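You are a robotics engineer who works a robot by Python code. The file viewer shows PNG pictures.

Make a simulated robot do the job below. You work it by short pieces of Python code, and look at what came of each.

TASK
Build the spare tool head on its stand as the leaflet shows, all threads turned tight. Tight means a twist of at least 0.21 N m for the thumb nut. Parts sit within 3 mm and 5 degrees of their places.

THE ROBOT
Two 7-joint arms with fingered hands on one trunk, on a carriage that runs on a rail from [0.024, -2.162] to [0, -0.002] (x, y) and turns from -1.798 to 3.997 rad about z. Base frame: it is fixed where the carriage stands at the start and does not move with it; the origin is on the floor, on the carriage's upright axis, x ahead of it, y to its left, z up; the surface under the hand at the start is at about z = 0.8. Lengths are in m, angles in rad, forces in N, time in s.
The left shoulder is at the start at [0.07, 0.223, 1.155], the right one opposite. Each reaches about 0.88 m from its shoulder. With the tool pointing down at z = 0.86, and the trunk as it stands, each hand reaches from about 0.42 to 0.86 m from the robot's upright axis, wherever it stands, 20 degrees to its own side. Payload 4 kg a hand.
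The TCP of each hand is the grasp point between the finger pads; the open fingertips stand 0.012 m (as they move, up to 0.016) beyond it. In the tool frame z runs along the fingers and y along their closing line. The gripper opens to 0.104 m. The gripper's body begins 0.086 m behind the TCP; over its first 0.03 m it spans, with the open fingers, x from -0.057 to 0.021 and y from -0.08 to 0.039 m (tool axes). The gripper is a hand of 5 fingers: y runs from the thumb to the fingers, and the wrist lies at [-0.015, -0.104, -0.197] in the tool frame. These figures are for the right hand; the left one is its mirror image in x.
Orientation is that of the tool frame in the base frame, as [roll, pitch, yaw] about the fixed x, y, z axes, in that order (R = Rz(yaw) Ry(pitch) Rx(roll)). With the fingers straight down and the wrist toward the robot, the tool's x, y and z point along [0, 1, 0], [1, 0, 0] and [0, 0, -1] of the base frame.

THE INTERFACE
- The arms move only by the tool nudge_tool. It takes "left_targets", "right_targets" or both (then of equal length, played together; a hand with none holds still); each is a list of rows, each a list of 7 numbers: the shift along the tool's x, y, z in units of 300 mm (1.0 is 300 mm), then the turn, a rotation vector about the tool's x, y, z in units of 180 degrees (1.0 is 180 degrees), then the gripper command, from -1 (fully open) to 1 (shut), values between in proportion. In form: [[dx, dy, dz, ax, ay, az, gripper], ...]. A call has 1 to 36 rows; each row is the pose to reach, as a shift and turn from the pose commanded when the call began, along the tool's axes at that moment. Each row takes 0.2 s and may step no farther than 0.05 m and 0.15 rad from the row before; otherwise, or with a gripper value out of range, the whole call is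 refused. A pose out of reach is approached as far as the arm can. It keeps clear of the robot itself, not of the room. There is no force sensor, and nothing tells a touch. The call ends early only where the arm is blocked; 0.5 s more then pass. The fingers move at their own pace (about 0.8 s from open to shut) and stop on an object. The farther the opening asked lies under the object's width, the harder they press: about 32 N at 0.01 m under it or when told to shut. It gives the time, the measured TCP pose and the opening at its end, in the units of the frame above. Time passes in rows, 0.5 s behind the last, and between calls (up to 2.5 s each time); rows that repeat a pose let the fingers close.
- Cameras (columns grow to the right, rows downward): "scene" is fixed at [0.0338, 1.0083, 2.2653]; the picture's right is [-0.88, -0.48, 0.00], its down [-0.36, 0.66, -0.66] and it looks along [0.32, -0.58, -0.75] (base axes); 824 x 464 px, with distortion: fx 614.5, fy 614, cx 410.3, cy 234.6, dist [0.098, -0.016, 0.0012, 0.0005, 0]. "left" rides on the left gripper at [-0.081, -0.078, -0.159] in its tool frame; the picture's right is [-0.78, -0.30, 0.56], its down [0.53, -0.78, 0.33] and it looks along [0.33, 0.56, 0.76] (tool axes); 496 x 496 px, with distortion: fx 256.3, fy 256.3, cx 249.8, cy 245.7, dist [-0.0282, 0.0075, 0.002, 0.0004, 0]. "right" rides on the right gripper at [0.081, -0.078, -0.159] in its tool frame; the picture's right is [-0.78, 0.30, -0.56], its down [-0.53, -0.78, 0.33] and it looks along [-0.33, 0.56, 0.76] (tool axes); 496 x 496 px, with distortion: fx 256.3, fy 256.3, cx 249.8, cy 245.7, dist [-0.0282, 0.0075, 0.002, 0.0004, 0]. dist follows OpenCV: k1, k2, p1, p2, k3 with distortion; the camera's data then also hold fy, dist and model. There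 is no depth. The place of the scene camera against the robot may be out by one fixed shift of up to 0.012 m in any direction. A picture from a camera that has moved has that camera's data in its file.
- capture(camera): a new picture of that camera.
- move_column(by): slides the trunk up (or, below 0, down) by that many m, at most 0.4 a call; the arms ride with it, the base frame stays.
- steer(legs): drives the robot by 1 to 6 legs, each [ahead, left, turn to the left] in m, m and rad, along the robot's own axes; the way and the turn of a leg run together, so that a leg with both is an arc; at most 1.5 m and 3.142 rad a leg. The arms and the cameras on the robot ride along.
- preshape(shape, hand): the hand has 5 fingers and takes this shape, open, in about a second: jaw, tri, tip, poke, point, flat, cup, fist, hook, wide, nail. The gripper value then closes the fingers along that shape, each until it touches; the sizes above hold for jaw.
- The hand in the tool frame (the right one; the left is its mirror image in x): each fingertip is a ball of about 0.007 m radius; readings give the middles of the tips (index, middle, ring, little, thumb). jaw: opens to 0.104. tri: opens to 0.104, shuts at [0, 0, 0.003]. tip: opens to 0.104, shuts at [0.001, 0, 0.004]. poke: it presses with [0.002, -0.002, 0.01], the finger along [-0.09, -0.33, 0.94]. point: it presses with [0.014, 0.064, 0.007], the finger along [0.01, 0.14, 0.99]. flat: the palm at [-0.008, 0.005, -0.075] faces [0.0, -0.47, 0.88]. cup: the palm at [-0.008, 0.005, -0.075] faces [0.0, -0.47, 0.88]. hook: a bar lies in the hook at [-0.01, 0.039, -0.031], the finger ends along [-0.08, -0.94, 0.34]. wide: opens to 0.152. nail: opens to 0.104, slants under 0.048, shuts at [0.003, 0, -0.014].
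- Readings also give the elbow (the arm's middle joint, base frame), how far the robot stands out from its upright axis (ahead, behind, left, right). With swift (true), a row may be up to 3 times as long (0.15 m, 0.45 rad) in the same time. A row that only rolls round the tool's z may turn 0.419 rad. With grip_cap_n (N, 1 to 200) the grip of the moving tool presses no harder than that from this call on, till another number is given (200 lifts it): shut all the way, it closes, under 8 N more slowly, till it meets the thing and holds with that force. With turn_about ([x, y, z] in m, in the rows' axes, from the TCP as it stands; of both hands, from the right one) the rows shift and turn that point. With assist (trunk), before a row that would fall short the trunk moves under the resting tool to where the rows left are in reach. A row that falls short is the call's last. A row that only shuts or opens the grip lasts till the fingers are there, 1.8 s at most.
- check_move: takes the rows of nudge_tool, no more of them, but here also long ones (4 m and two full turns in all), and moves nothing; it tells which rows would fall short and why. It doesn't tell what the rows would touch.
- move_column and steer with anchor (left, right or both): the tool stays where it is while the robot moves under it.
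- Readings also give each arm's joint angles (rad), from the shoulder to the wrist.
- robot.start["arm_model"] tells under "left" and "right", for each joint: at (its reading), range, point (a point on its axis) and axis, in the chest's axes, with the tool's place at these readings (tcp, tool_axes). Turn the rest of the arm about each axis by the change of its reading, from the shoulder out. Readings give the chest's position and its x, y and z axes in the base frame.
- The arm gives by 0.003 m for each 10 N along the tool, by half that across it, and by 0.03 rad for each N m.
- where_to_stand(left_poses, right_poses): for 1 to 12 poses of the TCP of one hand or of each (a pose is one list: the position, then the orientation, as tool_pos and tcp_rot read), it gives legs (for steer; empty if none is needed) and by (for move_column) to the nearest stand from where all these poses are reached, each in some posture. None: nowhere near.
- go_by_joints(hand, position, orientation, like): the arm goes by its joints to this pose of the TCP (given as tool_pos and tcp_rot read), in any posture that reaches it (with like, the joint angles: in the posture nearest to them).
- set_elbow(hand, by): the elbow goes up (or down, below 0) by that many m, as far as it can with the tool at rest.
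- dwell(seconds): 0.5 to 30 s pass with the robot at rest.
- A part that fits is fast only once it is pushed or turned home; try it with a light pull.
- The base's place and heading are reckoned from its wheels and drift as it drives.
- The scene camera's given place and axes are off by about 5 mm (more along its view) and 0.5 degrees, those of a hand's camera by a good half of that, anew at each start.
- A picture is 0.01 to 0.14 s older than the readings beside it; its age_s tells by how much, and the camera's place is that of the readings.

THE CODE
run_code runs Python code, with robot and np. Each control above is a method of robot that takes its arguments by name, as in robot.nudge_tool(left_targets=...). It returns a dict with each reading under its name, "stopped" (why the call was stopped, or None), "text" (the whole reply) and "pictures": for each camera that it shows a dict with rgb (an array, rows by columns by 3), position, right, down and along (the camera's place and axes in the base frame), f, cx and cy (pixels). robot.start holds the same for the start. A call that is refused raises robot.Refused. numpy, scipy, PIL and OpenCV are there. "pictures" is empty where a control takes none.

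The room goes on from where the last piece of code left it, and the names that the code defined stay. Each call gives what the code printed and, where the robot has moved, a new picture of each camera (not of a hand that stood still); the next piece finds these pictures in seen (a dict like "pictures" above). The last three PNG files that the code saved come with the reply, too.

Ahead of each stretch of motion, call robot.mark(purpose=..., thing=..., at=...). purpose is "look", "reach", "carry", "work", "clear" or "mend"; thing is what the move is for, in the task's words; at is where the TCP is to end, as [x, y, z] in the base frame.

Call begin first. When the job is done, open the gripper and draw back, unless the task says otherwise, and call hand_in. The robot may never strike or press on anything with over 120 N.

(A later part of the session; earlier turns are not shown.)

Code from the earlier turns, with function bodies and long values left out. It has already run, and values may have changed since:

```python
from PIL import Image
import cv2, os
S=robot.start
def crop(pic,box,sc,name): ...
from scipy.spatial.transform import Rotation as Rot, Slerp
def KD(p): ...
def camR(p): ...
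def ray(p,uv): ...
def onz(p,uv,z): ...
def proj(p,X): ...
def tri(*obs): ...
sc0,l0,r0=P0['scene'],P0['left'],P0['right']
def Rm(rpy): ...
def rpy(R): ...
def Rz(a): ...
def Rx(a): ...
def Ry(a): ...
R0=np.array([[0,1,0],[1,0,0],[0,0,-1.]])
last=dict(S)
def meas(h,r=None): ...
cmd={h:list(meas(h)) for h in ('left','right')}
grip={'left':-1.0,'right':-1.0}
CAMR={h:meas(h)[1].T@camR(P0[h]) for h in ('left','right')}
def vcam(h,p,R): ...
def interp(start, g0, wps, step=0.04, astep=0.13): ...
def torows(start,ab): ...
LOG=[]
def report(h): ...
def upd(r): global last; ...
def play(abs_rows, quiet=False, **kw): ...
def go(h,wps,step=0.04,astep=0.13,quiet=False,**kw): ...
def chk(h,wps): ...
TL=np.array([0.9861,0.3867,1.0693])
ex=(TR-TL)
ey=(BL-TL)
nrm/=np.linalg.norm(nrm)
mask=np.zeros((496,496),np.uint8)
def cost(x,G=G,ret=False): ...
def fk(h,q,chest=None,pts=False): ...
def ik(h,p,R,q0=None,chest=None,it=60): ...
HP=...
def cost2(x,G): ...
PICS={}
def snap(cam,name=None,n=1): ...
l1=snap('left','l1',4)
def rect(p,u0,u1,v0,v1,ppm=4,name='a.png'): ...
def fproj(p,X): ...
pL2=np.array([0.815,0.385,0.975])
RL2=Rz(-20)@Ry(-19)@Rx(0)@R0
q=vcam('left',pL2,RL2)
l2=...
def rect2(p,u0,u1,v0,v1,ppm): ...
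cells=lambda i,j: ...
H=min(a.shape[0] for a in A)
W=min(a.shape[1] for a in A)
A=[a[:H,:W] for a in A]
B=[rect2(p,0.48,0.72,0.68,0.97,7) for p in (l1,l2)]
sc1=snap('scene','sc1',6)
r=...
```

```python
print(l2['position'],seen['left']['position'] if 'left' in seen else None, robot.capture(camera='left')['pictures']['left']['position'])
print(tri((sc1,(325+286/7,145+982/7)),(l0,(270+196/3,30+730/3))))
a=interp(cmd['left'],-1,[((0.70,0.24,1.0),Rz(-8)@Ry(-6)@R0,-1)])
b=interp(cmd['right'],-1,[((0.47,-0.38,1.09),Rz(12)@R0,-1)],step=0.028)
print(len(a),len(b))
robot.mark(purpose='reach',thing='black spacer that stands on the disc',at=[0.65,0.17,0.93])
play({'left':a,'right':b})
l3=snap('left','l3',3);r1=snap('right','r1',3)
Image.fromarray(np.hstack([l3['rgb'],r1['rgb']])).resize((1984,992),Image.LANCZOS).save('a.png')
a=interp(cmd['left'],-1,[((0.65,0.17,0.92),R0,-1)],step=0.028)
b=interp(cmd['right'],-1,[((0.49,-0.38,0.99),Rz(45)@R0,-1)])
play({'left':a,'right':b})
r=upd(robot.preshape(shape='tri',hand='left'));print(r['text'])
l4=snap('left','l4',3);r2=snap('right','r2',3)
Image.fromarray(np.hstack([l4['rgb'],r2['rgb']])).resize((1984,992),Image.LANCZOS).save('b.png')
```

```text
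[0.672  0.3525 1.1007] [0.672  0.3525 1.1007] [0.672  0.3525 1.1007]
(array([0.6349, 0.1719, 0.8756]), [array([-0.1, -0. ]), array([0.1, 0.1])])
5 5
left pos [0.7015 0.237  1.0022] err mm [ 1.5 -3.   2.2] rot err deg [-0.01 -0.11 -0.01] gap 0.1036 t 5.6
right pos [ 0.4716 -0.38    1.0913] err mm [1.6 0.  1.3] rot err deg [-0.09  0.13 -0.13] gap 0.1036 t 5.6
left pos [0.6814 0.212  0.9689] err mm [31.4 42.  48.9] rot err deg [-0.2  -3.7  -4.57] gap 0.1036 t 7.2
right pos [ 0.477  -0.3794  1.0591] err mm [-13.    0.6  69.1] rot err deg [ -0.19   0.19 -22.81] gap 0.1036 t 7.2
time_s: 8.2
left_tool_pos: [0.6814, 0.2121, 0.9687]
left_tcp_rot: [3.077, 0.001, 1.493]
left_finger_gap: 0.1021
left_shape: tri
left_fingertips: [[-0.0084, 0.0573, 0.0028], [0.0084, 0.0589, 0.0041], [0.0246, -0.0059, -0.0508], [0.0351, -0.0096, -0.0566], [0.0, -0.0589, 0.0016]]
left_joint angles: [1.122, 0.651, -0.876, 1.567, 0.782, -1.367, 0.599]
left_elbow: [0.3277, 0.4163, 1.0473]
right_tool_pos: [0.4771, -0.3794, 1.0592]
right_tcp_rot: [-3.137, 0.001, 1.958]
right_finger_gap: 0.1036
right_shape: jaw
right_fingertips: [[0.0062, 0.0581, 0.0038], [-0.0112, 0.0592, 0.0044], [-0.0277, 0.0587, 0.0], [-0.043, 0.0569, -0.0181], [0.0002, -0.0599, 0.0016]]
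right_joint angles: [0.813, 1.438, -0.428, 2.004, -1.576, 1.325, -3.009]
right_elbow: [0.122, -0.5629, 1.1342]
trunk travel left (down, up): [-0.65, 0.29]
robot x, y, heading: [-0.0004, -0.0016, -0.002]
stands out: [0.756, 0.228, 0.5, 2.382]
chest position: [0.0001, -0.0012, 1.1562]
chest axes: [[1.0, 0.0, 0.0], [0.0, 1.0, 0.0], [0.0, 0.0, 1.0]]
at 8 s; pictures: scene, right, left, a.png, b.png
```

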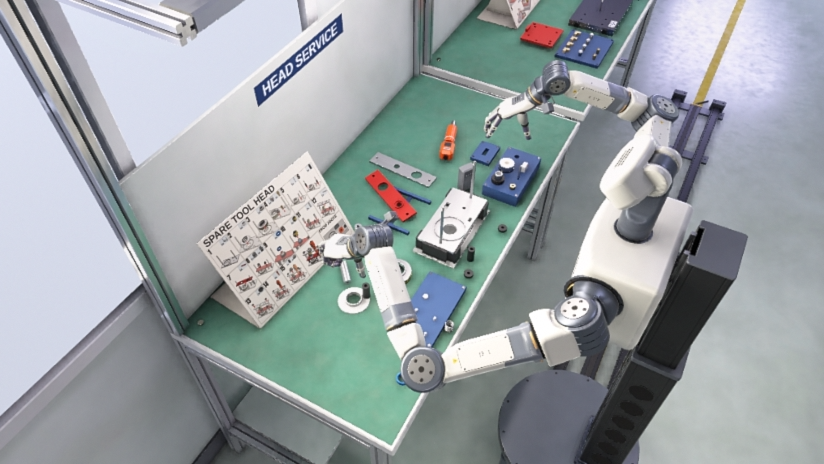

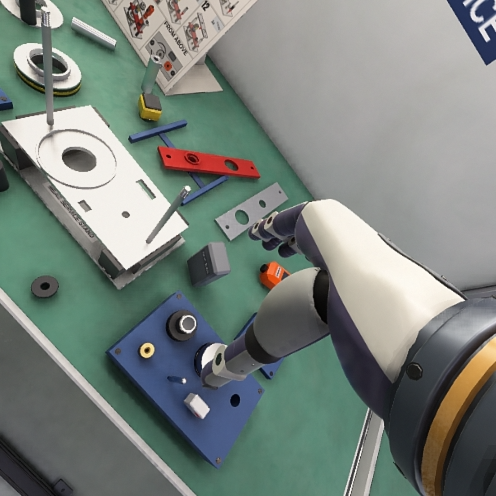

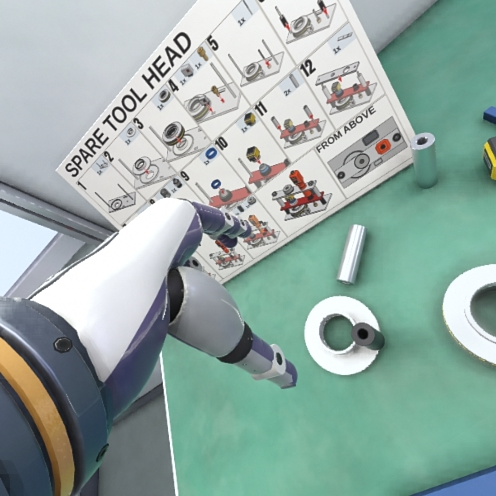

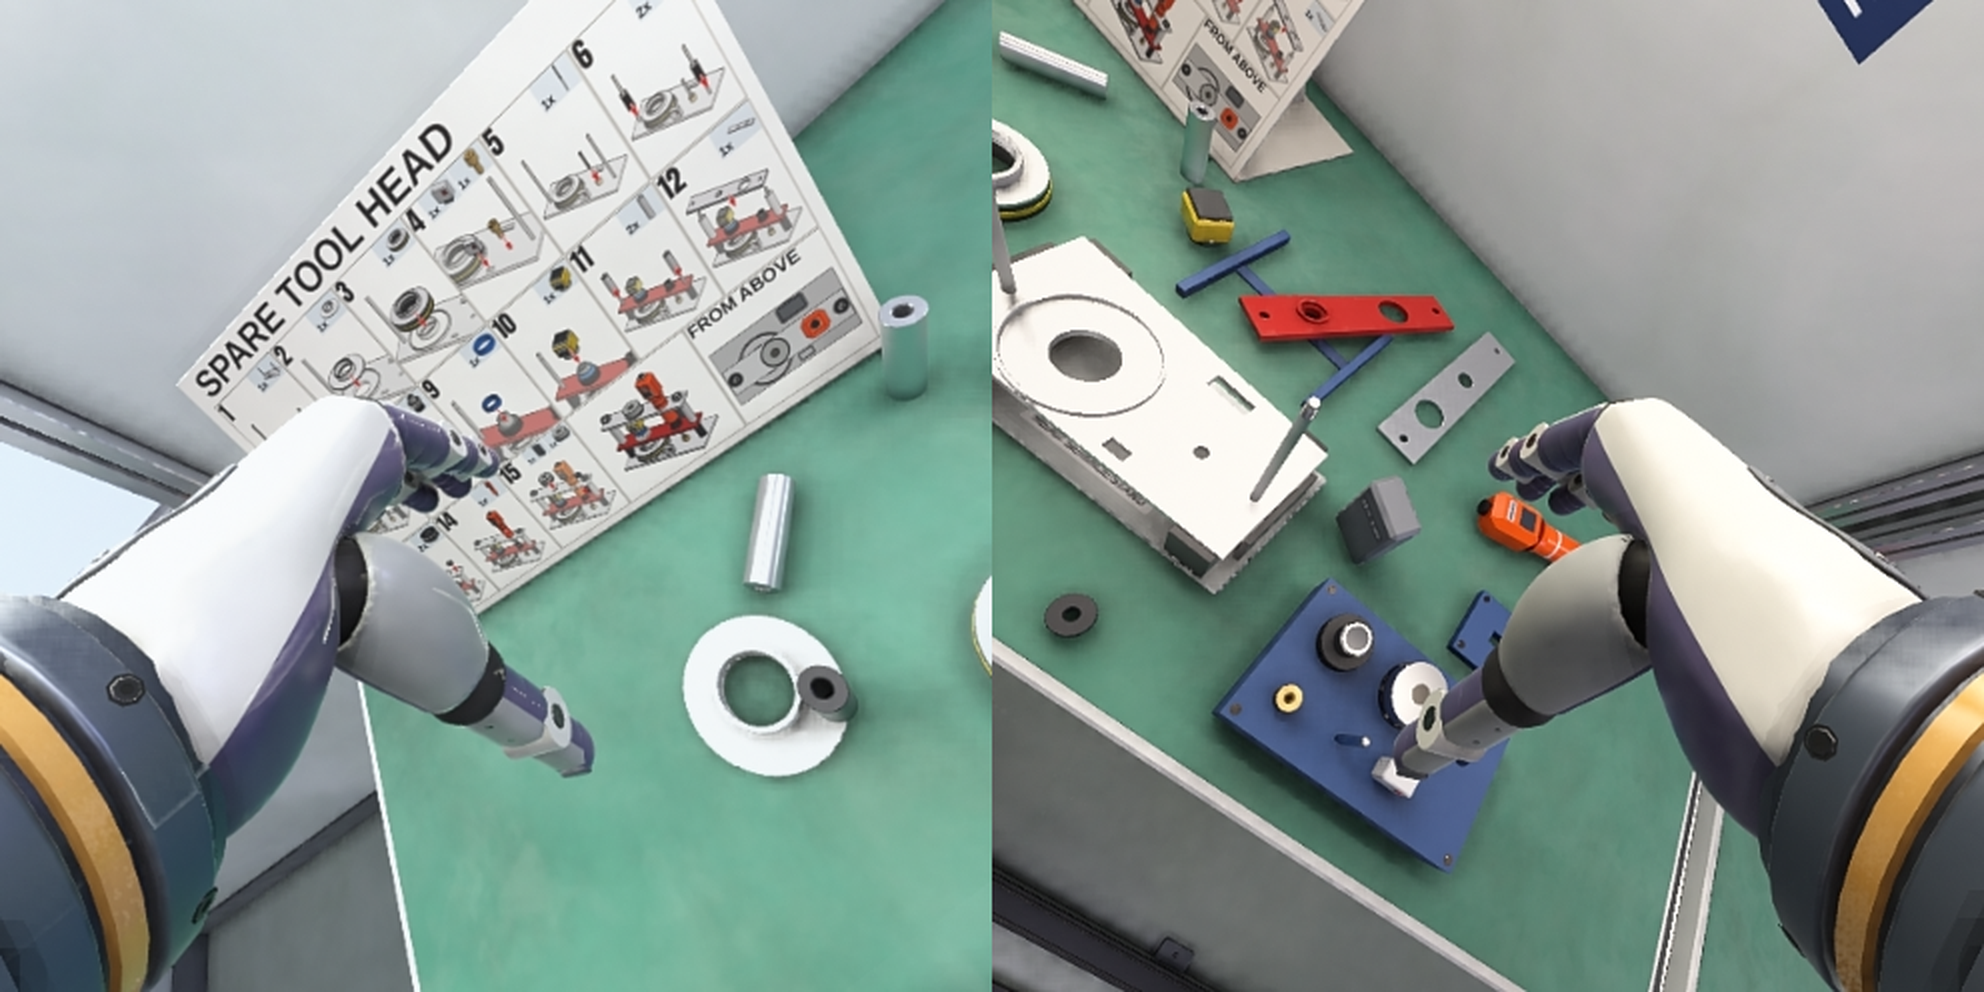

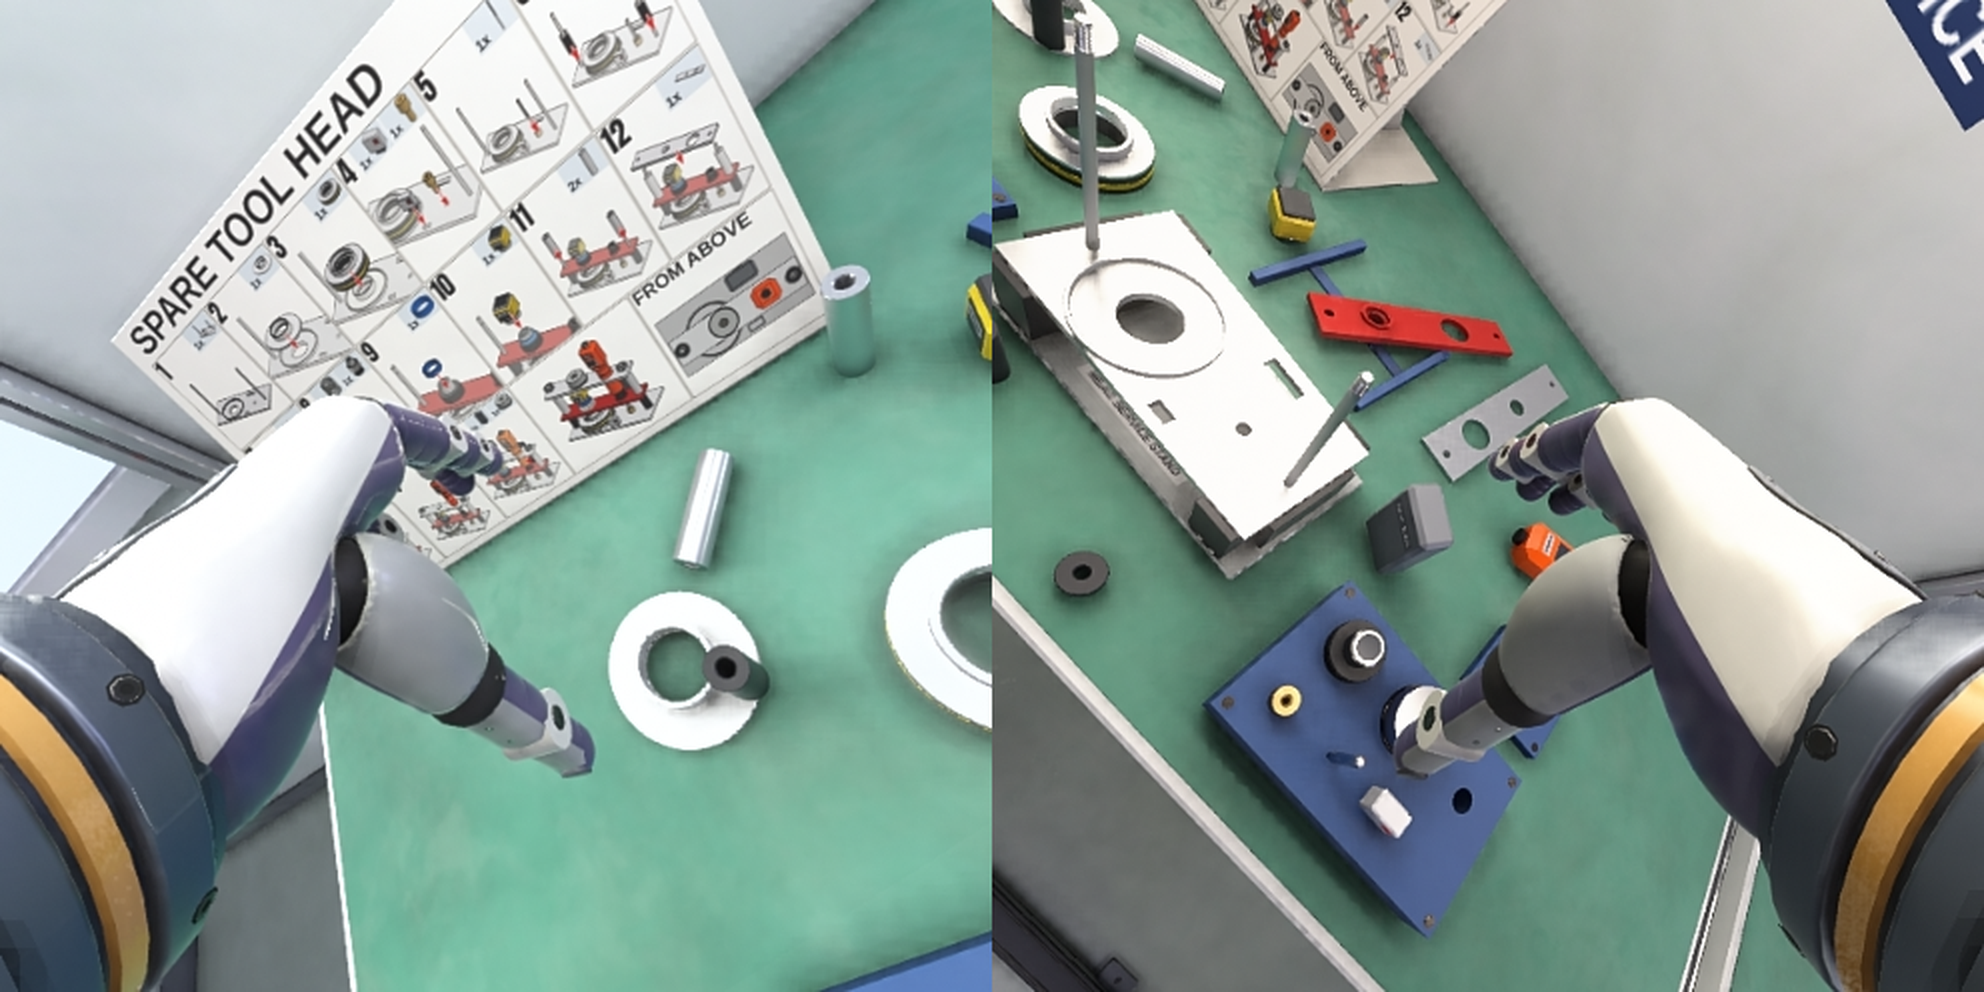

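```python
print(LOG[-2]['text'][:900]); print([ (k,v) for k,v in LOG[-2].items() if k not in S])
qr=np.array(last['right_joint angles'])
for p,R in [((0.49,-0.38,0.99),Rz(45)@R0),((0.47,-0.42,1.10),Rz(45)@R0),((0.46,-0.48,0.88),R0),((0.52,-0.22,0.92),R0),((0.52,-0.26,1.07),R0)]:
    q,e=ik('right',np.array(p),R,[1.1,0.7,-0.8,1.8,1.0,-1.5,0.6]);print(p,q,e,fk('right',q,pts=True)[2][3])
```

```text
time_s: 7.2
left_tool_pos: [0.6814, 0.212, 0.9689]
left_tcp_rot: [3.077, 0.001, 1.491]
left_finger_gap: 0.1036
left_shape: jaw
left_fingertips: [[-0.0055, 0.0578, 0.003], [0.0114, 0.0587, 0.0038], [0.0278, 0.06, -0.0001], [0.0428, 0.0576, -0.019], [0.0, -0.0589, 0.0016]]
left_joint angles: [1.122, 0.651, -0.876, 1.567, 0.782, -1.367, 0.597]
left_elbow: [0.3277, 0.4163, 1.0473]
right_tool_pos: [0.477, -0.3794, 1.0591]
right_tcp_rot: [-3.137, 0.001, 1.958]
right_finger_gap: 0.1036
right_shape: jaw
right_fingertips: [[0.0062, 0.0581, 0.0038], [-0.0112, 0.0592, 0.0044], [-0.0277, 0.0587, 0.0], [-0.043, 0.0569, -0.0181], [0.0002, -0.0599, 0.0016]]
right_joint angles: [0.812, 1.438, -0.428, 2.004, -1.576, 1.325, -3.009]
right_elbow: [0.122, -0.5629, 1.1342]
right hand out of reach, approached as far as the arm can: row 2 (row 2: joint 7 at its end (1 is at the shoulder); short by 0.01 m and 0.
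[('right hand out of reach, approached as far as the arm can', 'row 2 (row 2: joint 7 at its end (1 is at the shoulder); short by 0.01 m and 0.052 rad)'), ("left joints allow a turn about the tool's z of", [1.92, -2.269]), ("right joints allow a turn about the tool's z of", [1.222, 0.0])]
(0.49, -0.38, 0.99) [ 0.7096  1.3906 -0.5101  1.8476  1.7549 -1.214  -0.4305] 1.0453339105769645e-05 [ 0.1293 -0.559   1.1141]
(0.47, -0.42, 1.1) [ 0.9489  1.3815 -0.4115  1.7293  1.8388 -1.5456 -0.4298] 3.135361051101265e-05 [ 0.1391 -0.5587  1.1293]
(0.46, -0.48, 0.88) [ 0.3641  1.7388 -0.7396  1.9647  1.2407 -0.5721  0.5313] 2.4704390536675193e-05 [ 0.0684 -0.5637  1.2022]
(0.52, -0.22, 0.92) [ 0.8536  0.9219 -0.8439  2.1565  0.7381 -1.5263  0.9571] 1.7913263137549178e-05 [ 0.2426 -0.4881  1.0233]
(0.52, -0.26, 1.07) [ 1.1627  0.9498 -0.6806  2.0902  1.0714 -1.7703  0.8273] 6.412034761212672e-06 [ 0.2672 -0.4955  1.0879]
at 8 s; pictures: none, as the robot has not moved
```

```python
for h in ('left','right'): cmd[h]=list(meas(h))
HPR=HP*np.array([-1,1,1])
posts=[np.array([0.521,-0.06,1.047]),np.array([0.516,-0.263,1.047])]
for tgt,yaw in (((0.47,-0.42,1.10),45),((0.49,-0.39,1.03),45)):
    q1,e=ik('right',np.array(tgt),Rz(yaw)@R0,[1.1,0.7,-0.8,1.8,1.0,-1.5,0.6])
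    print(q1)
    for t in np.linspace(0,1,11):
        p,R=fk('right',qr+(q1-qr)*t);W=p+HPR@R.T
        print(round(t,1),p,'minz',W[:,2].min().round(3),'post',[np.linalg.norm(W-a,axis=1).min().round(3) for a in posts])
```

```text
[ 0.9489  1.3815 -0.4115  1.7293  1.8388 -1.5456 -0.4298]
0.0 [ 0.4768 -0.3777  1.0587] minz 1.055 post [np.float64(0.286), np.float64(0.088)]
0.1 [ 0.4883 -0.2929  1.122 ] minz 1.11 post [np.float64(0.23), np.float64(0.086)]
0.2 [ 0.4978 -0.2529  1.2211] minz 1.197 post [np.float64(0.259), np.float64(0.158)]
0.3 [ 0.5147 -0.2716  1.3239] minz 1.252 post [np.float64(0.323), np.float64(0.226)]
0.4 [ 0.5427 -0.3403  1.3943] minz 1.274 post [np.float64(0.383), np.float64(0.259)]
0.5 [ 0.5773 -0.4309  1.4079] minz 1.278 post [np.float64(0.415), np.float64(0.289)]
0.6 [ 0.6071 -0.5073  1.3622] minz 1.237 post [np.float64(0.442), np.float64(0.307)]
0.7 [ 0.6178 -0.5422  1.2773] minz 1.194 post [np.float64(0.44), np.float64(0.277)]
0.8 [ 0.5989 -0.5277  1.1865] minz 1.177 post [np.float64(0.408), np.float64(0.239)]
0.9 [ 0.5473 -0.4776  1.1216] minz 1.117 post [np.float64(0.365), np.float64(0.187)]
1.0 [ 0.47 -0.42  1.1 ] minz 1.096 post [np.float64(0.318), np.float64(0.122)]
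[ 0.8061  1.3697 -0.4776  1.8063  1.7749 -1.3401 -0.4208]
0.0 [ 0.4768 -0.3777  1.0587] minz 1.055 post [np.float64(0.286), np.float64(0.088)]
0.1 [ 0.4834 -0.2919  1.1093] minz 1.099 post [np.float64(0.223), np.float64(0.07)]
0.2 [ 0.4912 -0.246   1.1938] minz 1.167 post [np.float64(0.232), np.float64(0.127)]
0.3 [ 0.5107 -0.2532  1.284 ] minz 1.214 post [np.float64(0.279), np.float64(0.182)]
0.4 [ 0.5449 -0.3074  1.3469] minz 1.236 post [np.float64(0.328), np.float64(0.206)]
0.5 [ 0.5869 -0.3853  1.3585] minz 1.243 post [np.float64(0.355), np.float64(0.228)]
0.6 [ 0.6227 -0.4559  1.3138] minz 1.198 post [np.float64(0.376), np.float64(0.244)]
0.7 [ 0.6366 -0.4934  1.2289] minz 1.146 post [np.float64(0.383), np.float64(0.215)]
0.8 [ 0.6182 -0.4872  1.134 ] minz 1.123 post [np.float64(0.355), np.float64(0.179)]
0.9 [ 0.5664 -0.4455  1.0607] minz 1.057 post [np.float64(0.32), np.float64(0.134)]
1.0 [ 0.49 -0.39  1.03] minz 1.026 post [np.float64(0.275), np.float64(0.078)]
at 8 s; pictures: none, as the robot has not moved
```

```python
tgt=np.array([0.47,-0.42,1.11]);Rt=Rz(45)@R0
q1,e=ik('right',tgt,Rt,[1.1,0.7,-0.8,1.8,1.0,-1.5,0.6])
robot.mark(purpose='look',thing='stand',at=tgt.tolist())
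try:
    r=upd(robot.go_by_joints(hand='right',position=tgt.tolist(),orientation=rpy(Rt).tolist(),like=q1.tolist()));print(r['text'])
    cmd['right']=[tgt,Rt]
except robot.Refused as e: print('refused',e)
```

```text
time_s: 13.9
left_tool_pos: [0.6809, 0.212, 0.9685]
left_tcp_rot: [3.077, 0.001, 1.491]
left_finger_gap: 0.1021
left_shape: tri
left_fingertips: [[-0.0084, 0.0573, 0.0028], [0.0084, 0.0589, 0.0041], [0.025, -0.0079, -0.0544], [0.0371, -0.0074, -0.0622], [-0.0003, -0.059, 0.0021]]
left_joint angles: [1.129, 0.651, -0.874, 1.569, 0.785, -1.374, 0.597]
left_elbow: [0.3297, 0.4202, 1.044]
right_tool_pos: [0.4717, -0.4203, 1.1104]
right_tcp_rot: [3.139, -0.003, 2.352]
right_finger_gap: 0.1036
right_shape: jaw
right_fingertips: [[0.0062, 0.0581, 0.0038], [-0.0112, 0.0592, 0.0044], [-0.0277, 0.0587, 0.0], [-0.043, 0.0569, -0.0181], [0.0002, -0.0599, 0.0016]]
right_joint angles: [1.023, 1.358, -0.436, 1.712, 1.831, -1.59, -0.408]
right_elbow: [0.151, -0.5572, 1.1249]
trunk travel left (down, up): [-0.65, 0.29]
robot x, y, heading: [-0.0004, -0.0016, -0.002]
stands out: [0.755, 0.228, 0.5, 2.382]
chest position: [0.0001, -0.0016, 1.1519]
chest axes: [[1.0, 0.0, -0.0001], [0.0, 1.0, 0.0001], [0.0001, -0.0001, 1.0]]
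at 14 s; pictures: scene, right
```

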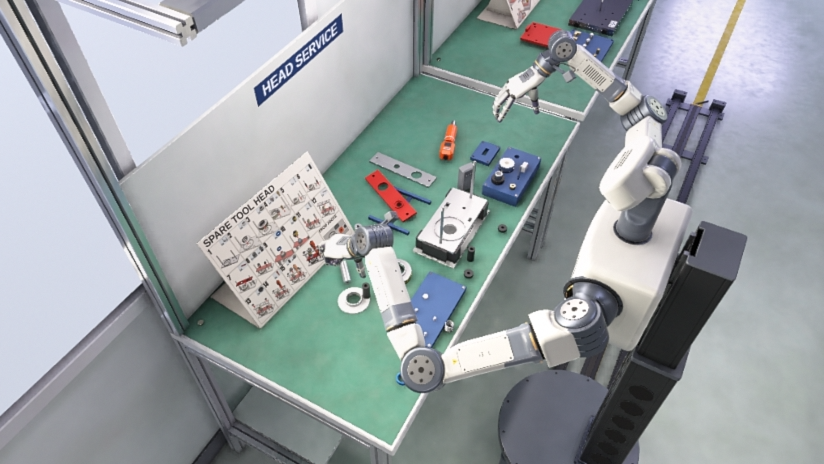

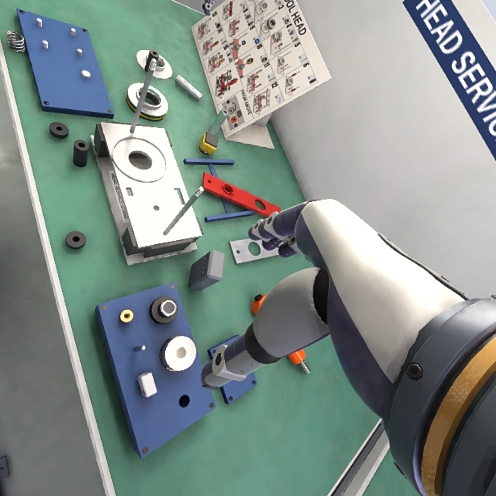

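```python
def play(abs_rows,quiet=False,**kw):
    n=max(len(v) for v in abs_rows.values())
    abs_rows={h:v+[v[-1]]*(n-len(v)) for h,v in abs_rows.items()}
    for i in range(0,n,36):
        a={h+'_targets':torows(cmd[h],v[i:i+36]) for h,v in abs_rows.items()}
        r=upd(robot.nudge_tool(**a,**kw))
        for h,v in abs_rows.items():
            p,R,g=v[i:i+36][-1]; cmd[h]=[p.copy(),R.copy()]; grip[h]=g
        odd=[(k,v) for k,v in r.items() if k not in S and 'allow a turn' not in k]
        if odd: print('NOTE',odd)
        short=any('out of reach' in k or 'short' in k for k,v in odd)
        if r.get('stopped') or short:
            for h in abs_rows: cmd[h]=list(meas(h))
            r['bad']=True
            print('ENDED EARLY; cmd resynced'); break
    if not quiet:
        for h in abs_rows: report(h)
    return r
r3=snap('right','r3',3)
a=interp(cmd['left'],-1,[((0.645,0.178,0.925),R0,-0.4)],step=0.02)
b=interp(cmd['right'],-1,[((0.49,-0.385,0.985),Rz(45)@R0,-1)])
robot.mark(purpose='reach',thing='black spacer that stands on the disc',at=[0.645,0.178,0.925])
play({'left':a,'right':b})
print(last['left_fingertips'])
l5=snap('left','l5',3);r4=snap('right','r4',3)
Image.fromarray(np.hstack([l5['rgb'],r4['rgb']])).resize((1984,992),Image.LANCZOS).save('a.png')
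```

```text
left pos [0.6437 0.1764 0.9241] err mm [-1.3 -1.6 -0.9] rot err deg [ 0.    0.03 -0.62] gap 0.0669 t 15.3
right pos [ 0.4893 -0.384   0.9855] err mm [-0.7  1.   0.5] rot err deg [-0.15 -0.02 -0.13] gap 0.1036 t 15.3
[[-0.0087, 0.0419, 0.0038], [0.0086, 0.0402, 0.0027], [0.0255, -0.0076, -0.0572], [0.0363, -0.0089, -0.063], [0.0003, -0.0381, 0.0027]]
at 15 s; pictures: scene, right, left, a.png
```

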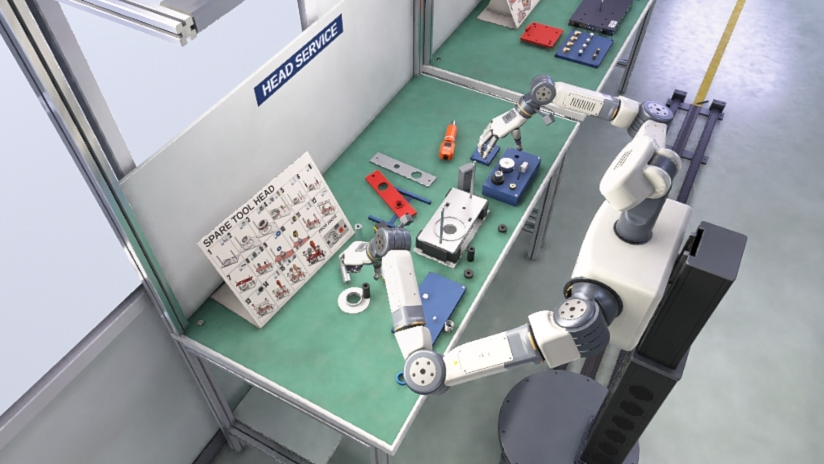

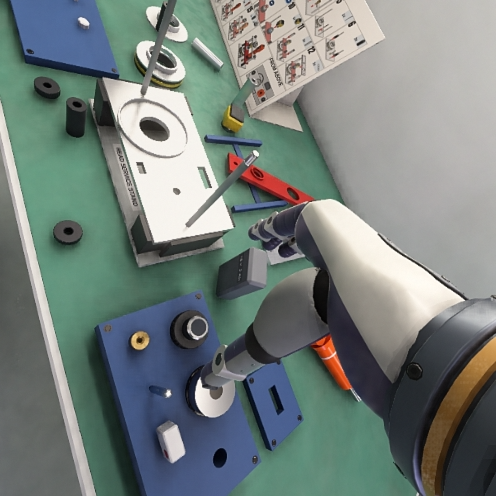

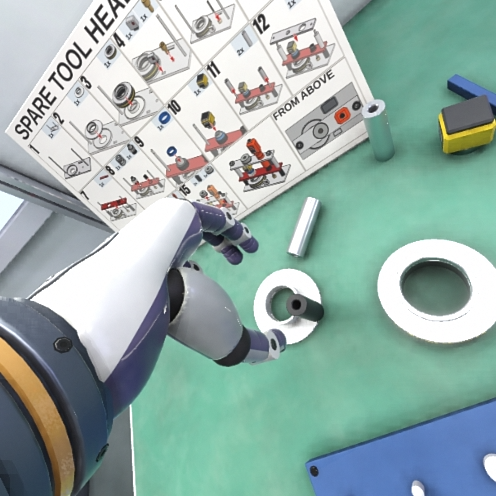

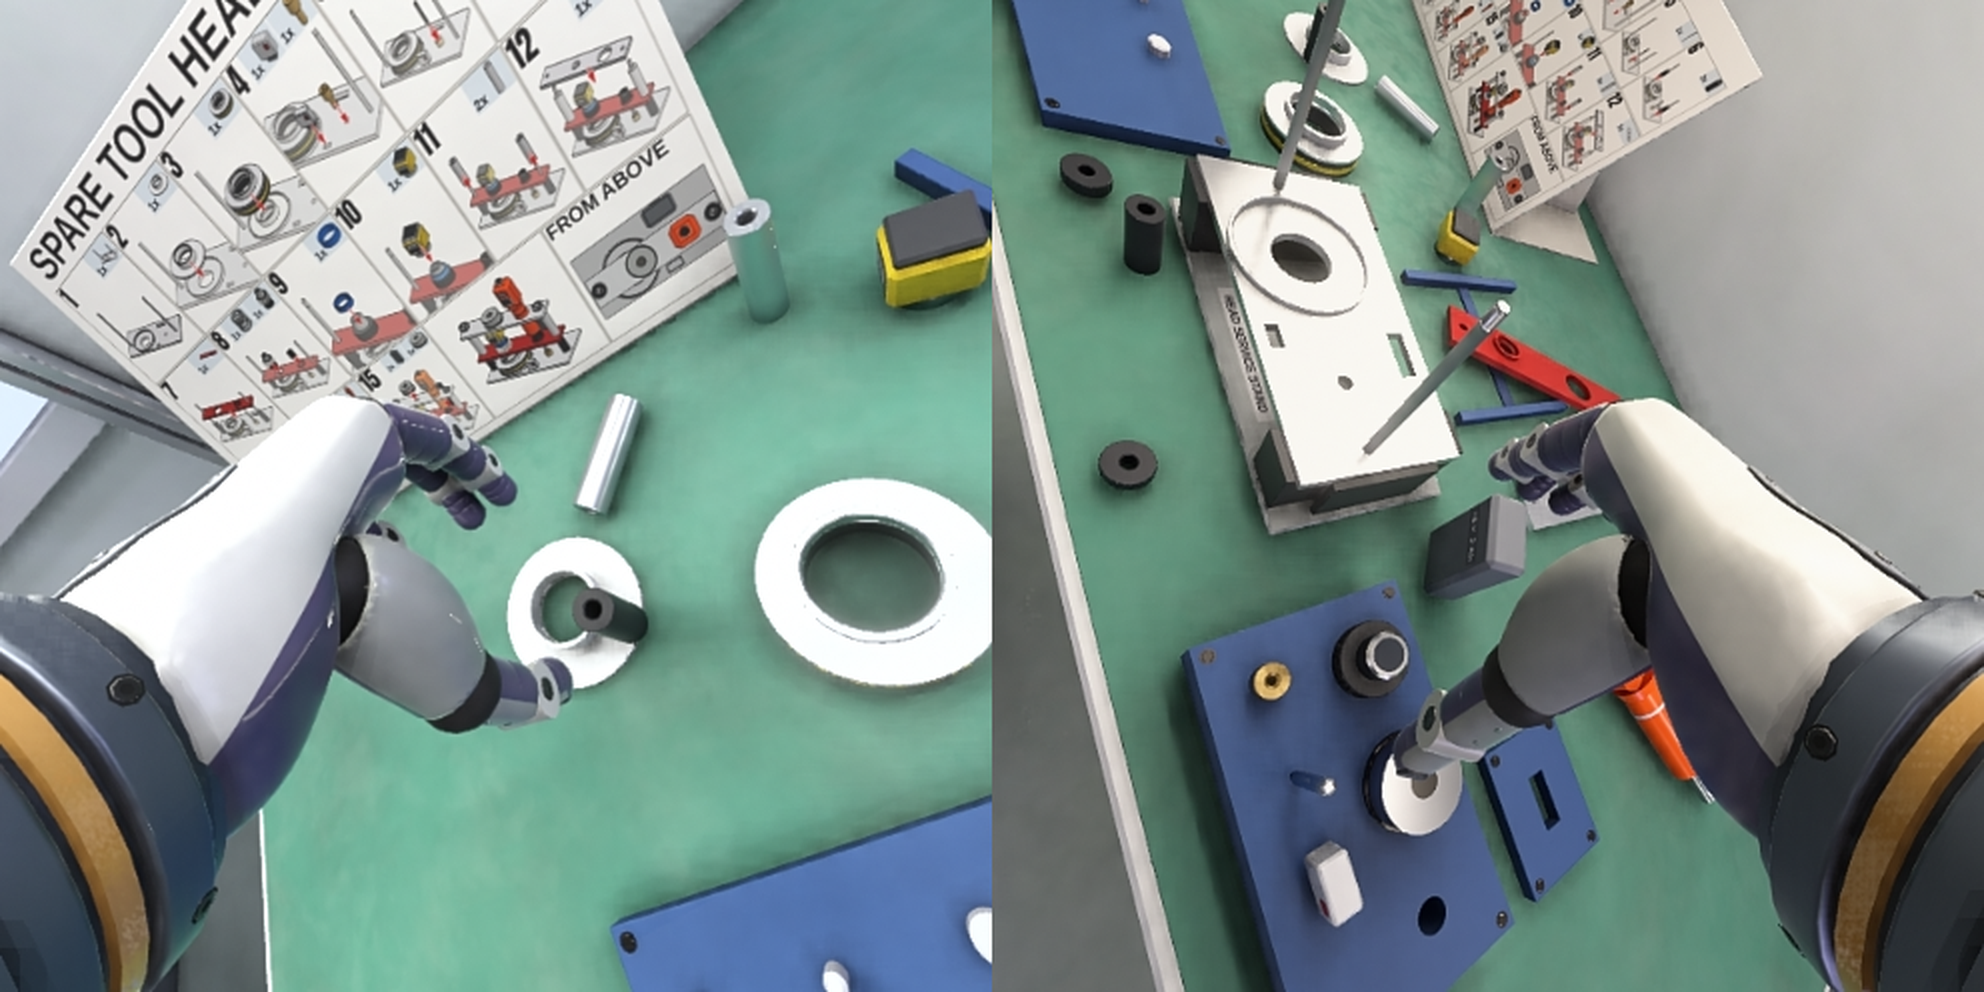

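```python
def gray(p):
    if 'g' not in p: p['g']=cv2.cvtColor(p['rgb'],cv2.COLOR_RGB2GRAY).astype(np.float32)
    return p['g']
HM={'left':cv2.dilate(mask,np.ones((25,25),np.uint8))}
HM['right']=HM['left'][:,::-1]
def patch(p,X,a,b,half,res):
    t=np.arange(-half,half+1e-9,res);u,v=np.meshgrid(t,t)
    W=X+u.reshape(-1,1)*a+v.reshape(-1,1)*b
    if ((W-np.array(p['position']))@np.array(p['along'])).min()<0.02: return None
    uv=fproj(p,W).astype(np.float32);H,Wd=p['rgb'].shape[:2]
    if uv.min()<1 or uv[:,0].max()>Wd-2 or uv[:,1].max()>H-2: return None
    if 'hand' in p and HM[p['hand']][uv[:,1].astype(int),uv[:,0].astype(int)].any(): return None
    uv=uv.reshape(len(t),len(t),2)
    return cv2.remap(gray(p),uv[...,0],uv[...,1],cv2.INTER_CUBIC)
def match(ref,p,X,a,b,half,srch,res,blur=0):
    im=patch(p,X,a,b,half+srch,res)
    if im is None: return None
    if blur: im=cv2.GaussianBlur(im,(0,0),blur);ref=cv2.GaussianBlur(ref,(0,0),blur)
    c=cv2.matchTemplate(im,ref,cv2.TM_CCOEFF_NORMED);j,i=np.unravel_index(c.argmax(),c.shape)
    if i in(0,c.shape[1]-1) or j in(0,c.shape[0]-1): return None
    f=lambda m,z,q:0.5*(m-q)/(m-2*z+q)
    di=i+f(*c[j,i-1:i+2])-(c.shape[1]-1)/2;dj=j+f(*c[j-1:j+2,i])-(c.shape[0]-1)/2
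    return fproj(p,(X+di*res*a+dj*res*b)[None])[0],c[j,i]
MOUNT={'left':np.zeros(6),'right':np.zeros(6),'scene':np.zeros(6)}
def corr(p,m=None,d=None):
    # raw picture -> corrected camera (mount offset in camera axes, own offset in base axes)
    raw=p.get('raw',p); m=MOUNT[p.get('hand','scene')] if m is None else m
    R=camR(raw);o=np.array(raw['position'])+R@m[:3];R=R@Rot.from_rotvec(m[3:]).as_matrix()
    if d is not None: o=o+d[:3];R=Rot.from_rotvec(d[3:]).as_matrix()@R
    q=dict(p);q['raw']={k:raw[k] for k in('position','right','down','along')};q['position']=o;q['right'],q['down'],q['along']=R.T;return q
ea=ex/np.linalg.norm(ex);eb=ey-ea*(ey@ea);eb/=np.linalg.norm(eb)
names=['l0','l1','l2','l3','l4','l5','r0','r1','r2','r3','r4','sc1']
TR_={}
def leaflet_tracks(C,TLp,ea,eb,srch=0.009):
    T={}
    for iu,u in enumerate(np.arange(0.03,0.39,0.03)):
        for iv,v in enumerate(np.arange(0.025,0.27,0.03)):
            X=TLp+u*ea+v*eb;ref=None
            for rn in('l4','l3','l5','l1','l2'):
                ref=patch(C[rn],X,ea,eb,0.015,0.0005)
                if ref is not None: break
            if ref is None or ref.std()<18: continue
            ob={}
            for n in names:
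                m=match(ref,C[n],X,ea,eb,0.015,srch,0.0005,2.0)
                if m and m[1]>0.88: ob[n]=m[0]
            if len(ob)>=3: T[('L',iu,iv)]=ob
    return T
C={n:corr(PICS[n]) for n in names}
T=leaflet_tracks(C,TL,ea,eb)
print(len(T),{n:sum(n in o for o in T.values()) for n in names})
def grid(p,box,sc,name=None,step=10,draw=None):
    x0,y0,x1,y1=[int(v) for v in box];im=p['rgb']
    M=np.array([[sc,0,(-x0+0.5)*sc-0.5],[0,sc,(-y0+0.5)*sc-0.5]])
    c=cv2.warpAffine(im,M,(int((x1-x0)*sc),int((y1-y0)*sc)),flags=cv2.INTER_CUBIC)
    tf=lambda uv:(np.atleast_2d(uv)@M[:,:2].T+M[:,2])
    if step:
        for x in range(-(-x0//step)*step,x1,step):
            X=int(round(tf([x,0])[0,0]));cv2.line(c,(X,0),(X,8),(255,0,255),1);cv2.putText(c,str(x),(X-12,20),0,0.4,(255,0,255),1)
        for y in range(-(-y0//step)*step,y1,step):
            Y=int(round(tf([0,y])[0,1]));cv2.line(c,(0,Y),(8,Y),(255,0,255),1);cv2.putText(c,str(y),(10,Y+4),0,0.4,(255,0,255),1)
    for d in draw or []:
        W,col=d if isinstance(d,tuple) else (d,(255,0,255))
        for q in tf(fproj(p,np.atleast_2d(W))):
            if np.abs(q).max()<1e4: cv2.circle(c,(int(round(q[0]*4)),int(round(q[1]*4))),5,col,-1,cv2.LINE_AA,2)
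    if name: Image.fromarray(c).save(name)
    return c
man={'blkA':dict(r1=(1236-992,709),r2=(1228-992,703),r4=(1207-992,656)),
'blkB':dict(r2=(1350-992,593),r4=(1388-992,593)),
'blkC':dict(r2=(1512-992,783),r4=(1501-992,919)),
'blkD':dict(r1=(1448-992,860),r2=(1429-992,920)),
'brass':dict(r1=(1288-992,697),r2=(1285-992,700),r4=(1272-992,680)),
'nut2':dict(r1=(1071-992,613),r2=(1081-992,572),r4=(1129-992,462)),
'hole':dict(r1=(1202-992,452),r2=(1243-992,429),r4=(1345-992,382)),
'redh1':dict(r1=(1265-992,315),r2=(1329-992,313),r4=(1464-992,325)),
'redh2':dict(r1=(1434-992,311),r2=(1493-992,337)),
'grh1':dict(r1=(1403-992,439),r2=(1446-992,454)),
'grh2':dict(r1=(1465-992,380),r2=(1516-992,407)),
'blkhole':dict(r2=(1462-992,800),r4=(1432-992,915)),
'tube':dict(l3=(901,311),l4=(843,281),l5=(746,216),r1=(1205-992,111)),
'sp1':dict(l3=(821,688),l4=(724,667),l5=(592,608))}
FX={}
for k,o in man.items():
    FX[k],e=tri(*[(C[n],(np.array(uv)+0.5)/2-0.5) for n,uv in o.items()]);print(k,FX[k],e)
print(onz(C['l5'],(314,470.5),0.826),onz(C['r4'],(30,52),0.826),onz(C['r4'],(114.5,70.5),0.826),onz(C['l0'],(489.5,302),0.826))
```

```text
74 {'l0': 70, 'l1': 45, 'l2': 21, 'l3': 55, 'l4': 55, 'l5': 53, 'r0': 24, 'r1': 0, 'r2': 0, 'r3': 27, 'r4': 0, 'sc1': 7}
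blkA [ 0.4145 -0.368   0.8435] [array([ 0.6, -0.2]), array([-0.4, -0.1]), array([-0.4,  0.1])]
blkB [ 0.5207 -0.3668  0.8379] [array([-0.2,  0. ]), array([0.2, 0. ])]
blkC [ 0.5216 -0.5642  0.8435] [array([-0.3, -0.2]), array([0.3, 0.5])]
blkD [ 0.4083 -0.5134  0.9288] [array([-0.1, -0.1]), array([0.1, 0.1])]
brass [ 0.4385 -0.3902  0.8504] [array([ 0.7, -0.2]), array([-0.2, -0.2]), array([-0.8,  0.1])]
nut2 [ 0.4051 -0.2445  0.8033] [array([ 0.6, -0.3]), array([-0.1, -0.1]), array([-0.8,  0.1])]
hole [ 0.5315 -0.224   0.8501] [array([ 0.2, -0.1]), array([-0.1,  0.1]), array([-0.1, -0.1])]
redh1 [ 0.6877 -0.1503  0.8137] [array([0.1, 0.1]), array([-0.2, -0.1]), array([0., 0.])]
redh2 [ 0.902  -0.242   0.7804] [array([-0.1, -0. ]), array([0.1, 0. ])]
grh1 [ 0.6959 -0.3263  0.8131] [array([0.2, 0. ]), array([-0.2, -0.1])]
grh2 [ 0.8325 -0.3315  0.8022] [array([0.1, 0. ]), array([-0.1, -0. ])]
blkhole [ 0.4843 -0.537   0.8435] [array([-0.1, -0. ]), array([0.1, 0.1])]
tube [0.7729 0.0122 0.869 ] [array([1.7, 0. ]), array([1. , 2.5]), array([-1. ,  0.9]), array([ 1.9, -1.1])]
sp1 [0.6479 0.178  0.8436] [array([-0.3, -0.3]), array([0.3, 1.3]), array([-0. , -0.9])]
[0.5188 0.2304 0.826 ] [ 0.4078 -0.0038  0.826 ] [ 0.508  -0.0027  0.826 ] [0.5178 0.0246 0.826 ]
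at 15 s; pictures: none, as the robot has not moved
```

```python
from scipy.sparse import lil_matrix
DELTA={}
def BA(T,names,sp=0.0005,sr=0.05,wts=None):
    keys=list(T);C={n:corr(PICS[n],None,DELTA.get(n)) for n in names}
    X0=np.array([tri(*[(C[n],uv) for n,uv in T[k].items() if n in names])[0] for k in keys])
    cams=['left','right','scene'];obs={n:([i for i,k in enumerate(keys) if n in T[k]],np.array([T[k][n] for k in keys if n in T[k]])) for n in names}
    nm=18;nd=6*len(names)
    x0=np.r_[np.concatenate([MOUNT[c] for c in cams]),np.concatenate([DELTA.get(n,np.zeros(6)) for n in names]),X0.ravel()]
    def res(x,show=False):
        X=x[nm+nd:].reshape(-1,3);out=[]
        for j,n in enumerate(names):
            ci=cams.index(PICS[n].get('hand','scene'));d=x[nm+6*j:nm+6*j+6]
            q=corr(PICS[n],x[6*ci:6*ci+6],d);idx,uv=obs[n]
            if len(idx):
                e=(fproj(q,X[idx])-uv);w=np.array([0.15 if keys[i][0]=='L' else 0.3 for i in idx])[:,None]
                out.append((e/w).ravel())
                if show: print(n,len(idx),'rms',np.sqrt((e**2).mean()).round(2),'d mm',(d[:3]*1e3).round(2),'deg',np.degrees(d[3:]).round(3),[ (keys[i],e[a].round(1)) for a,i in enumerate(idx) if np.abs(e[a]).max()>0.9][:4])
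            out.append(np.r_[d[:3]/sp,d[3:]/np.radians(sr)]*(1 if ci<2 else 100))
        for ci in range(3): out.append(x[6*ci:6*ci+6]/(np.r_[[0.003]*3,[np.radians(0.3)]*3]*(1 if ci<2 else 3)))
        return np.concatenate(out)
    nr=len(res(x0));Sp=lil_matrix((nr,len(x0)),dtype=int);r=0
    for j,n in enumerate(names):
        ci=cams.index(PICS[n].get('hand','scene'))
        for i in obs[n][0]:
            Sp[r:r+2,6*ci:6*ci+6]=1;Sp[r:r+2,nm+6*j:nm+6*j+6]=1;Sp[r:r+2,nm+nd+3*i:nm+nd+3*i+3]=1;r+=2
        Sp[r:r+6,nm+6*j:nm+6*j+6]=1;r+=6
    Sp[r:r+18,:18]=1
    from scipy.optimize._numdiff import approx_derivative,group_columns
    Sp=Sp.tocsr();gr=group_columns(Sp);x=x0
    for it in range(8):
        f=res(x);J=approx_derivative(res,x,method='2-point',abs_step=1e-6,sparsity=(Sp,gr)).toarray()
        w=1/np.sqrt(1+(f/2.5)**2);Jw=J*w[:,None];Hh=Jw.T@Jw
        dx=np.linalg.solve(Hh+1e-3*np.eye(len(x)),-Jw.T@(f*w));x=x+dx
        if np.abs(dx).max()<2e-6: break
    res(x,True);sd=np.sqrt(np.diag(np.linalg.inv(Hh+1e-3*np.eye(len(x)))))
    for ci,cn in enumerate(cams):
        MOUNT[cn]=x[6*ci:6*ci+6];print(cn,(MOUNT[cn][:3]*1e3).round(2),np.degrees(MOUNT[cn][3:]).round(3),'sd',(sd[6*ci:6*ci+3]*1e3).round(2),np.degrees(sd[6*ci+3:6*ci+6]).round(3))
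    for j,n in enumerate(names): DELTA[n]=x[nm+6*j:nm+6*j+6]
    return dict(zip(keys,x[nm+nd:].reshape(-1,3)))
MAN={('M',k):{n:(np.array(uv)+0.5)/2-0.5 for n,uv in o.items()} for k,o in man.items()}
c7=lambda x,y,o=(400,110):np.array([o[0]+(x+0.5)/7-0.5,o[1]+(y+0.5)/7-0.5])
c4=lambda x,y:np.array([(x+0.5)/4-0.5,80+(y+0.5)/4-0.5])
c3=lambda x,y:np.array([270+(x+0.5)/3-0.5,30+(y+0.5)/3-0.5])
o2=(325,145)
for k,uv in dict(blkA=c7(812,597),blkB=c7(597,521),blkC=c7(766,267),blkD=c7(972,335),brass=c7(789,527),nut2=c7(716,822),hole=c7(448,685),blkhole=c7(817,325),redh1=c7(577,482,o2),redh2=c7(339,216,o2),grh1=c7(730,248,o2),grh2=c7(503,148,o2),tube=c7(233,568,o2),sp1=c7(285,983,o2)).items(): MAN[('M',k)]['sc1']=uv
for k,uv in dict(blkA=c4(779,1212),blkB=c4(864,976),blkC=c4(1166,1128),blkD=c4(1123,1349),nut2=c4(484,1125),hole=c4(619,810),blkhole=c4(1113,1184),redh1=c4(621,497),redh2=c4(895,394),grh1=c4(896,660),grh2=c4(971,515),tube=c4(433,133)).items(): MAN[('M',k)]['r0']=uv
for k,uv in dict(redh2=c3(649,67),tube=c3(331,389),sp1=c3(195,730)).items(): MAN[('M',k)]['l0']=uv
XX=BA({**T,**MAN},names)
for k in MAN: print(k,XX[k])
```

```text
l0 73 rms 0.07 d mm [-0.12 -0.11  0.59] deg [ 0.012 -0.016 -0.018] []
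l1 45 rms 0.92 d mm [ 0.68  0.17 -0.32] deg [ 0.012  0.002 -0.027] [(('L', 10, 0), array([-0.1, -8.8]))]
l2 21 rms 0.02 d mm [-1.32  0.13 -0.24] deg [-0.006  0.036 -0.001] []
l3 57 rms 0.06 d mm [ 0.04 -1.19  0.68] deg [ 0.003 -0.024  0.006] []
l4 57 rms 0.03 d mm [-0.19  0.2  -0.66] deg [-0.007  0.033  0.024] []
l5 55 rms 0.05 d mm [2.03 0.33 0.01] deg [ 0.006 -0.027  0.01 ] []
r0 36 rms 0.12 d mm [-0.18 -0.42 -0.14] deg [-0.014  0.026 -0.011] []
r1 10 rms 0.32 d mm [0.29 0.02 0.09] deg [-0.002 -0.054  0.065] [(('M', 'tube'), array([-1.,  0.]))]
r2 12 rms 0.35 d mm [-0.23  0.27  0.15] deg [ 0.03  -0.034 -0.009] [(('M', 'redh2'), array([ 1.4, -0.6]))]
r3 27 rms 0.06 d mm [ 0.12  0.09 -0.56] deg [-0.02  0.04 -0.02] []
r4 8 rms 0.19 d mm [-0.18 -0.05  0.49] deg [-0.007  0.007 -0.018] []
sc1 21 rms 0.11 d mm [ 0.  0. -0.] deg [0. 0. 0.] []
left [-0.67  1.53 -1.78] [ 0.087 -0.076  0.063] sd [1.41 1.11 1.52] [0.125 0.081 0.111]
right [ 1.34  0.73 -2.26] [0.15  0.249 0.442] sd [1.36 1.43 1.72] [0.11  0.098 0.125]
scene [-3.18  5.34  9.9 ] [-0.324 -0.218 -0.054] sd [5.44 5.43 4.09] [0.161 0.161 0.152]
('M', 'blkA') [ 0.4163 -0.3681  0.8392]
('M', 'blkB') [ 0.5235 -0.3672  0.8365]
('M', 'blkC') [ 0.5254 -0.5703  0.8359]
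('M', 'blkD') [ 0.4186 -0.5717  0.8356]
('M', 'brass') [ 0.4396 -0.3903  0.8521]
('M', 'nut2') [ 0.4069 -0.2448  0.8093]
('M', 'hole') [ 0.5334 -0.2243  0.8537]
('M', 'redh1') [ 0.6938 -0.1491  0.8143]
('M', 'redh2') [ 0.8798 -0.2492  0.8108]
('M', 'grh1') [ 0.709  -0.3273  0.803 ]
('M', 'grh2') [ 0.838  -0.3334  0.8047]
('M', 'blkhole') [ 0.4866 -0.5415  0.8374]
('M', 'tube') [0.7726 0.0129 0.8716]
('M', 'sp1') [0.6455 0.1778 0.8512]
at 15 s; pictures: none, as the robot has not moved
```

```python
def CP(n): return corr(PICS[n],None,DELTA.get(n))
def top(p,c,half,z,ppm=5,ticks=0.01,half_y=None):
    # view of plane z : picture up = +x, left = +y
    hy=half_y or half
    xs=c[0]+half-(np.arange(int(2*half*1e3*ppm))+0.5)/ppm/1e3; ys=c[1]+hy-(np.arange(int(2*hy*1e3*ppm))+0.5)/ppm/1e3
    Y,X=np.meshgrid(ys,xs);uv=fproj(p,np.c_[X.ravel(),Y.ravel(),np.full(X.size,z)]).reshape(*X.shape,2).astype(np.float32)
    im=cv2.remap(p['rgb'],uv[...,0],uv[...,1],cv2.INTER_CUBIC)
    if ticks:
        for x in np.arange(np.ceil(xs[-1]/ticks),xs[0]/ticks)*ticks:
            j=int((c[0]+half-x)*1e3*ppm);cv2.line(im,(0,j),(8,j),(255,0,255),1);cv2.putText(im,'%d'%round(x*1e3),(10,j+4),0,0.4,(255,0,255),1)
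        for y in np.arange(np.ceil(ys[-1]/ticks),ys[0]/ticks)*ticks:
            i=int((c[1]+hy-y)*1e3*ppm);cv2.line(im,(i,0),(i,8),(255,0,255),1);cv2.putText(im,'%d'%round(y*1e3),(i-15,20),0,0.4,(255,0,255),1)
    return im
def save(ims,name='a.png',cols=None):
    if not isinstance(ims,list): ims=[ims]
    cols=cols or len(ims);H=max(i.shape[0] for i in ims);W=max(i.shape[1] for i in ims)
    out=np.zeros((H*(-(-len(ims)//cols)),W*cols,3),np.uint8)
    for k,i in enumerate(ims): out[k//cols*H:k//cols*H+i.shape[0],k%cols*W:k%cols*W+i.shape[1]]=i
    Image.fromarray(out).save(name)
save([top(CP(n),(0.533,-0.17),0.075,0.854,3.3,0.02,0.145) for n in('r0','r1','r2','r3','r4','sc1')],'a.png',2)
```

```text
at 15 s; pictures: a.png
```

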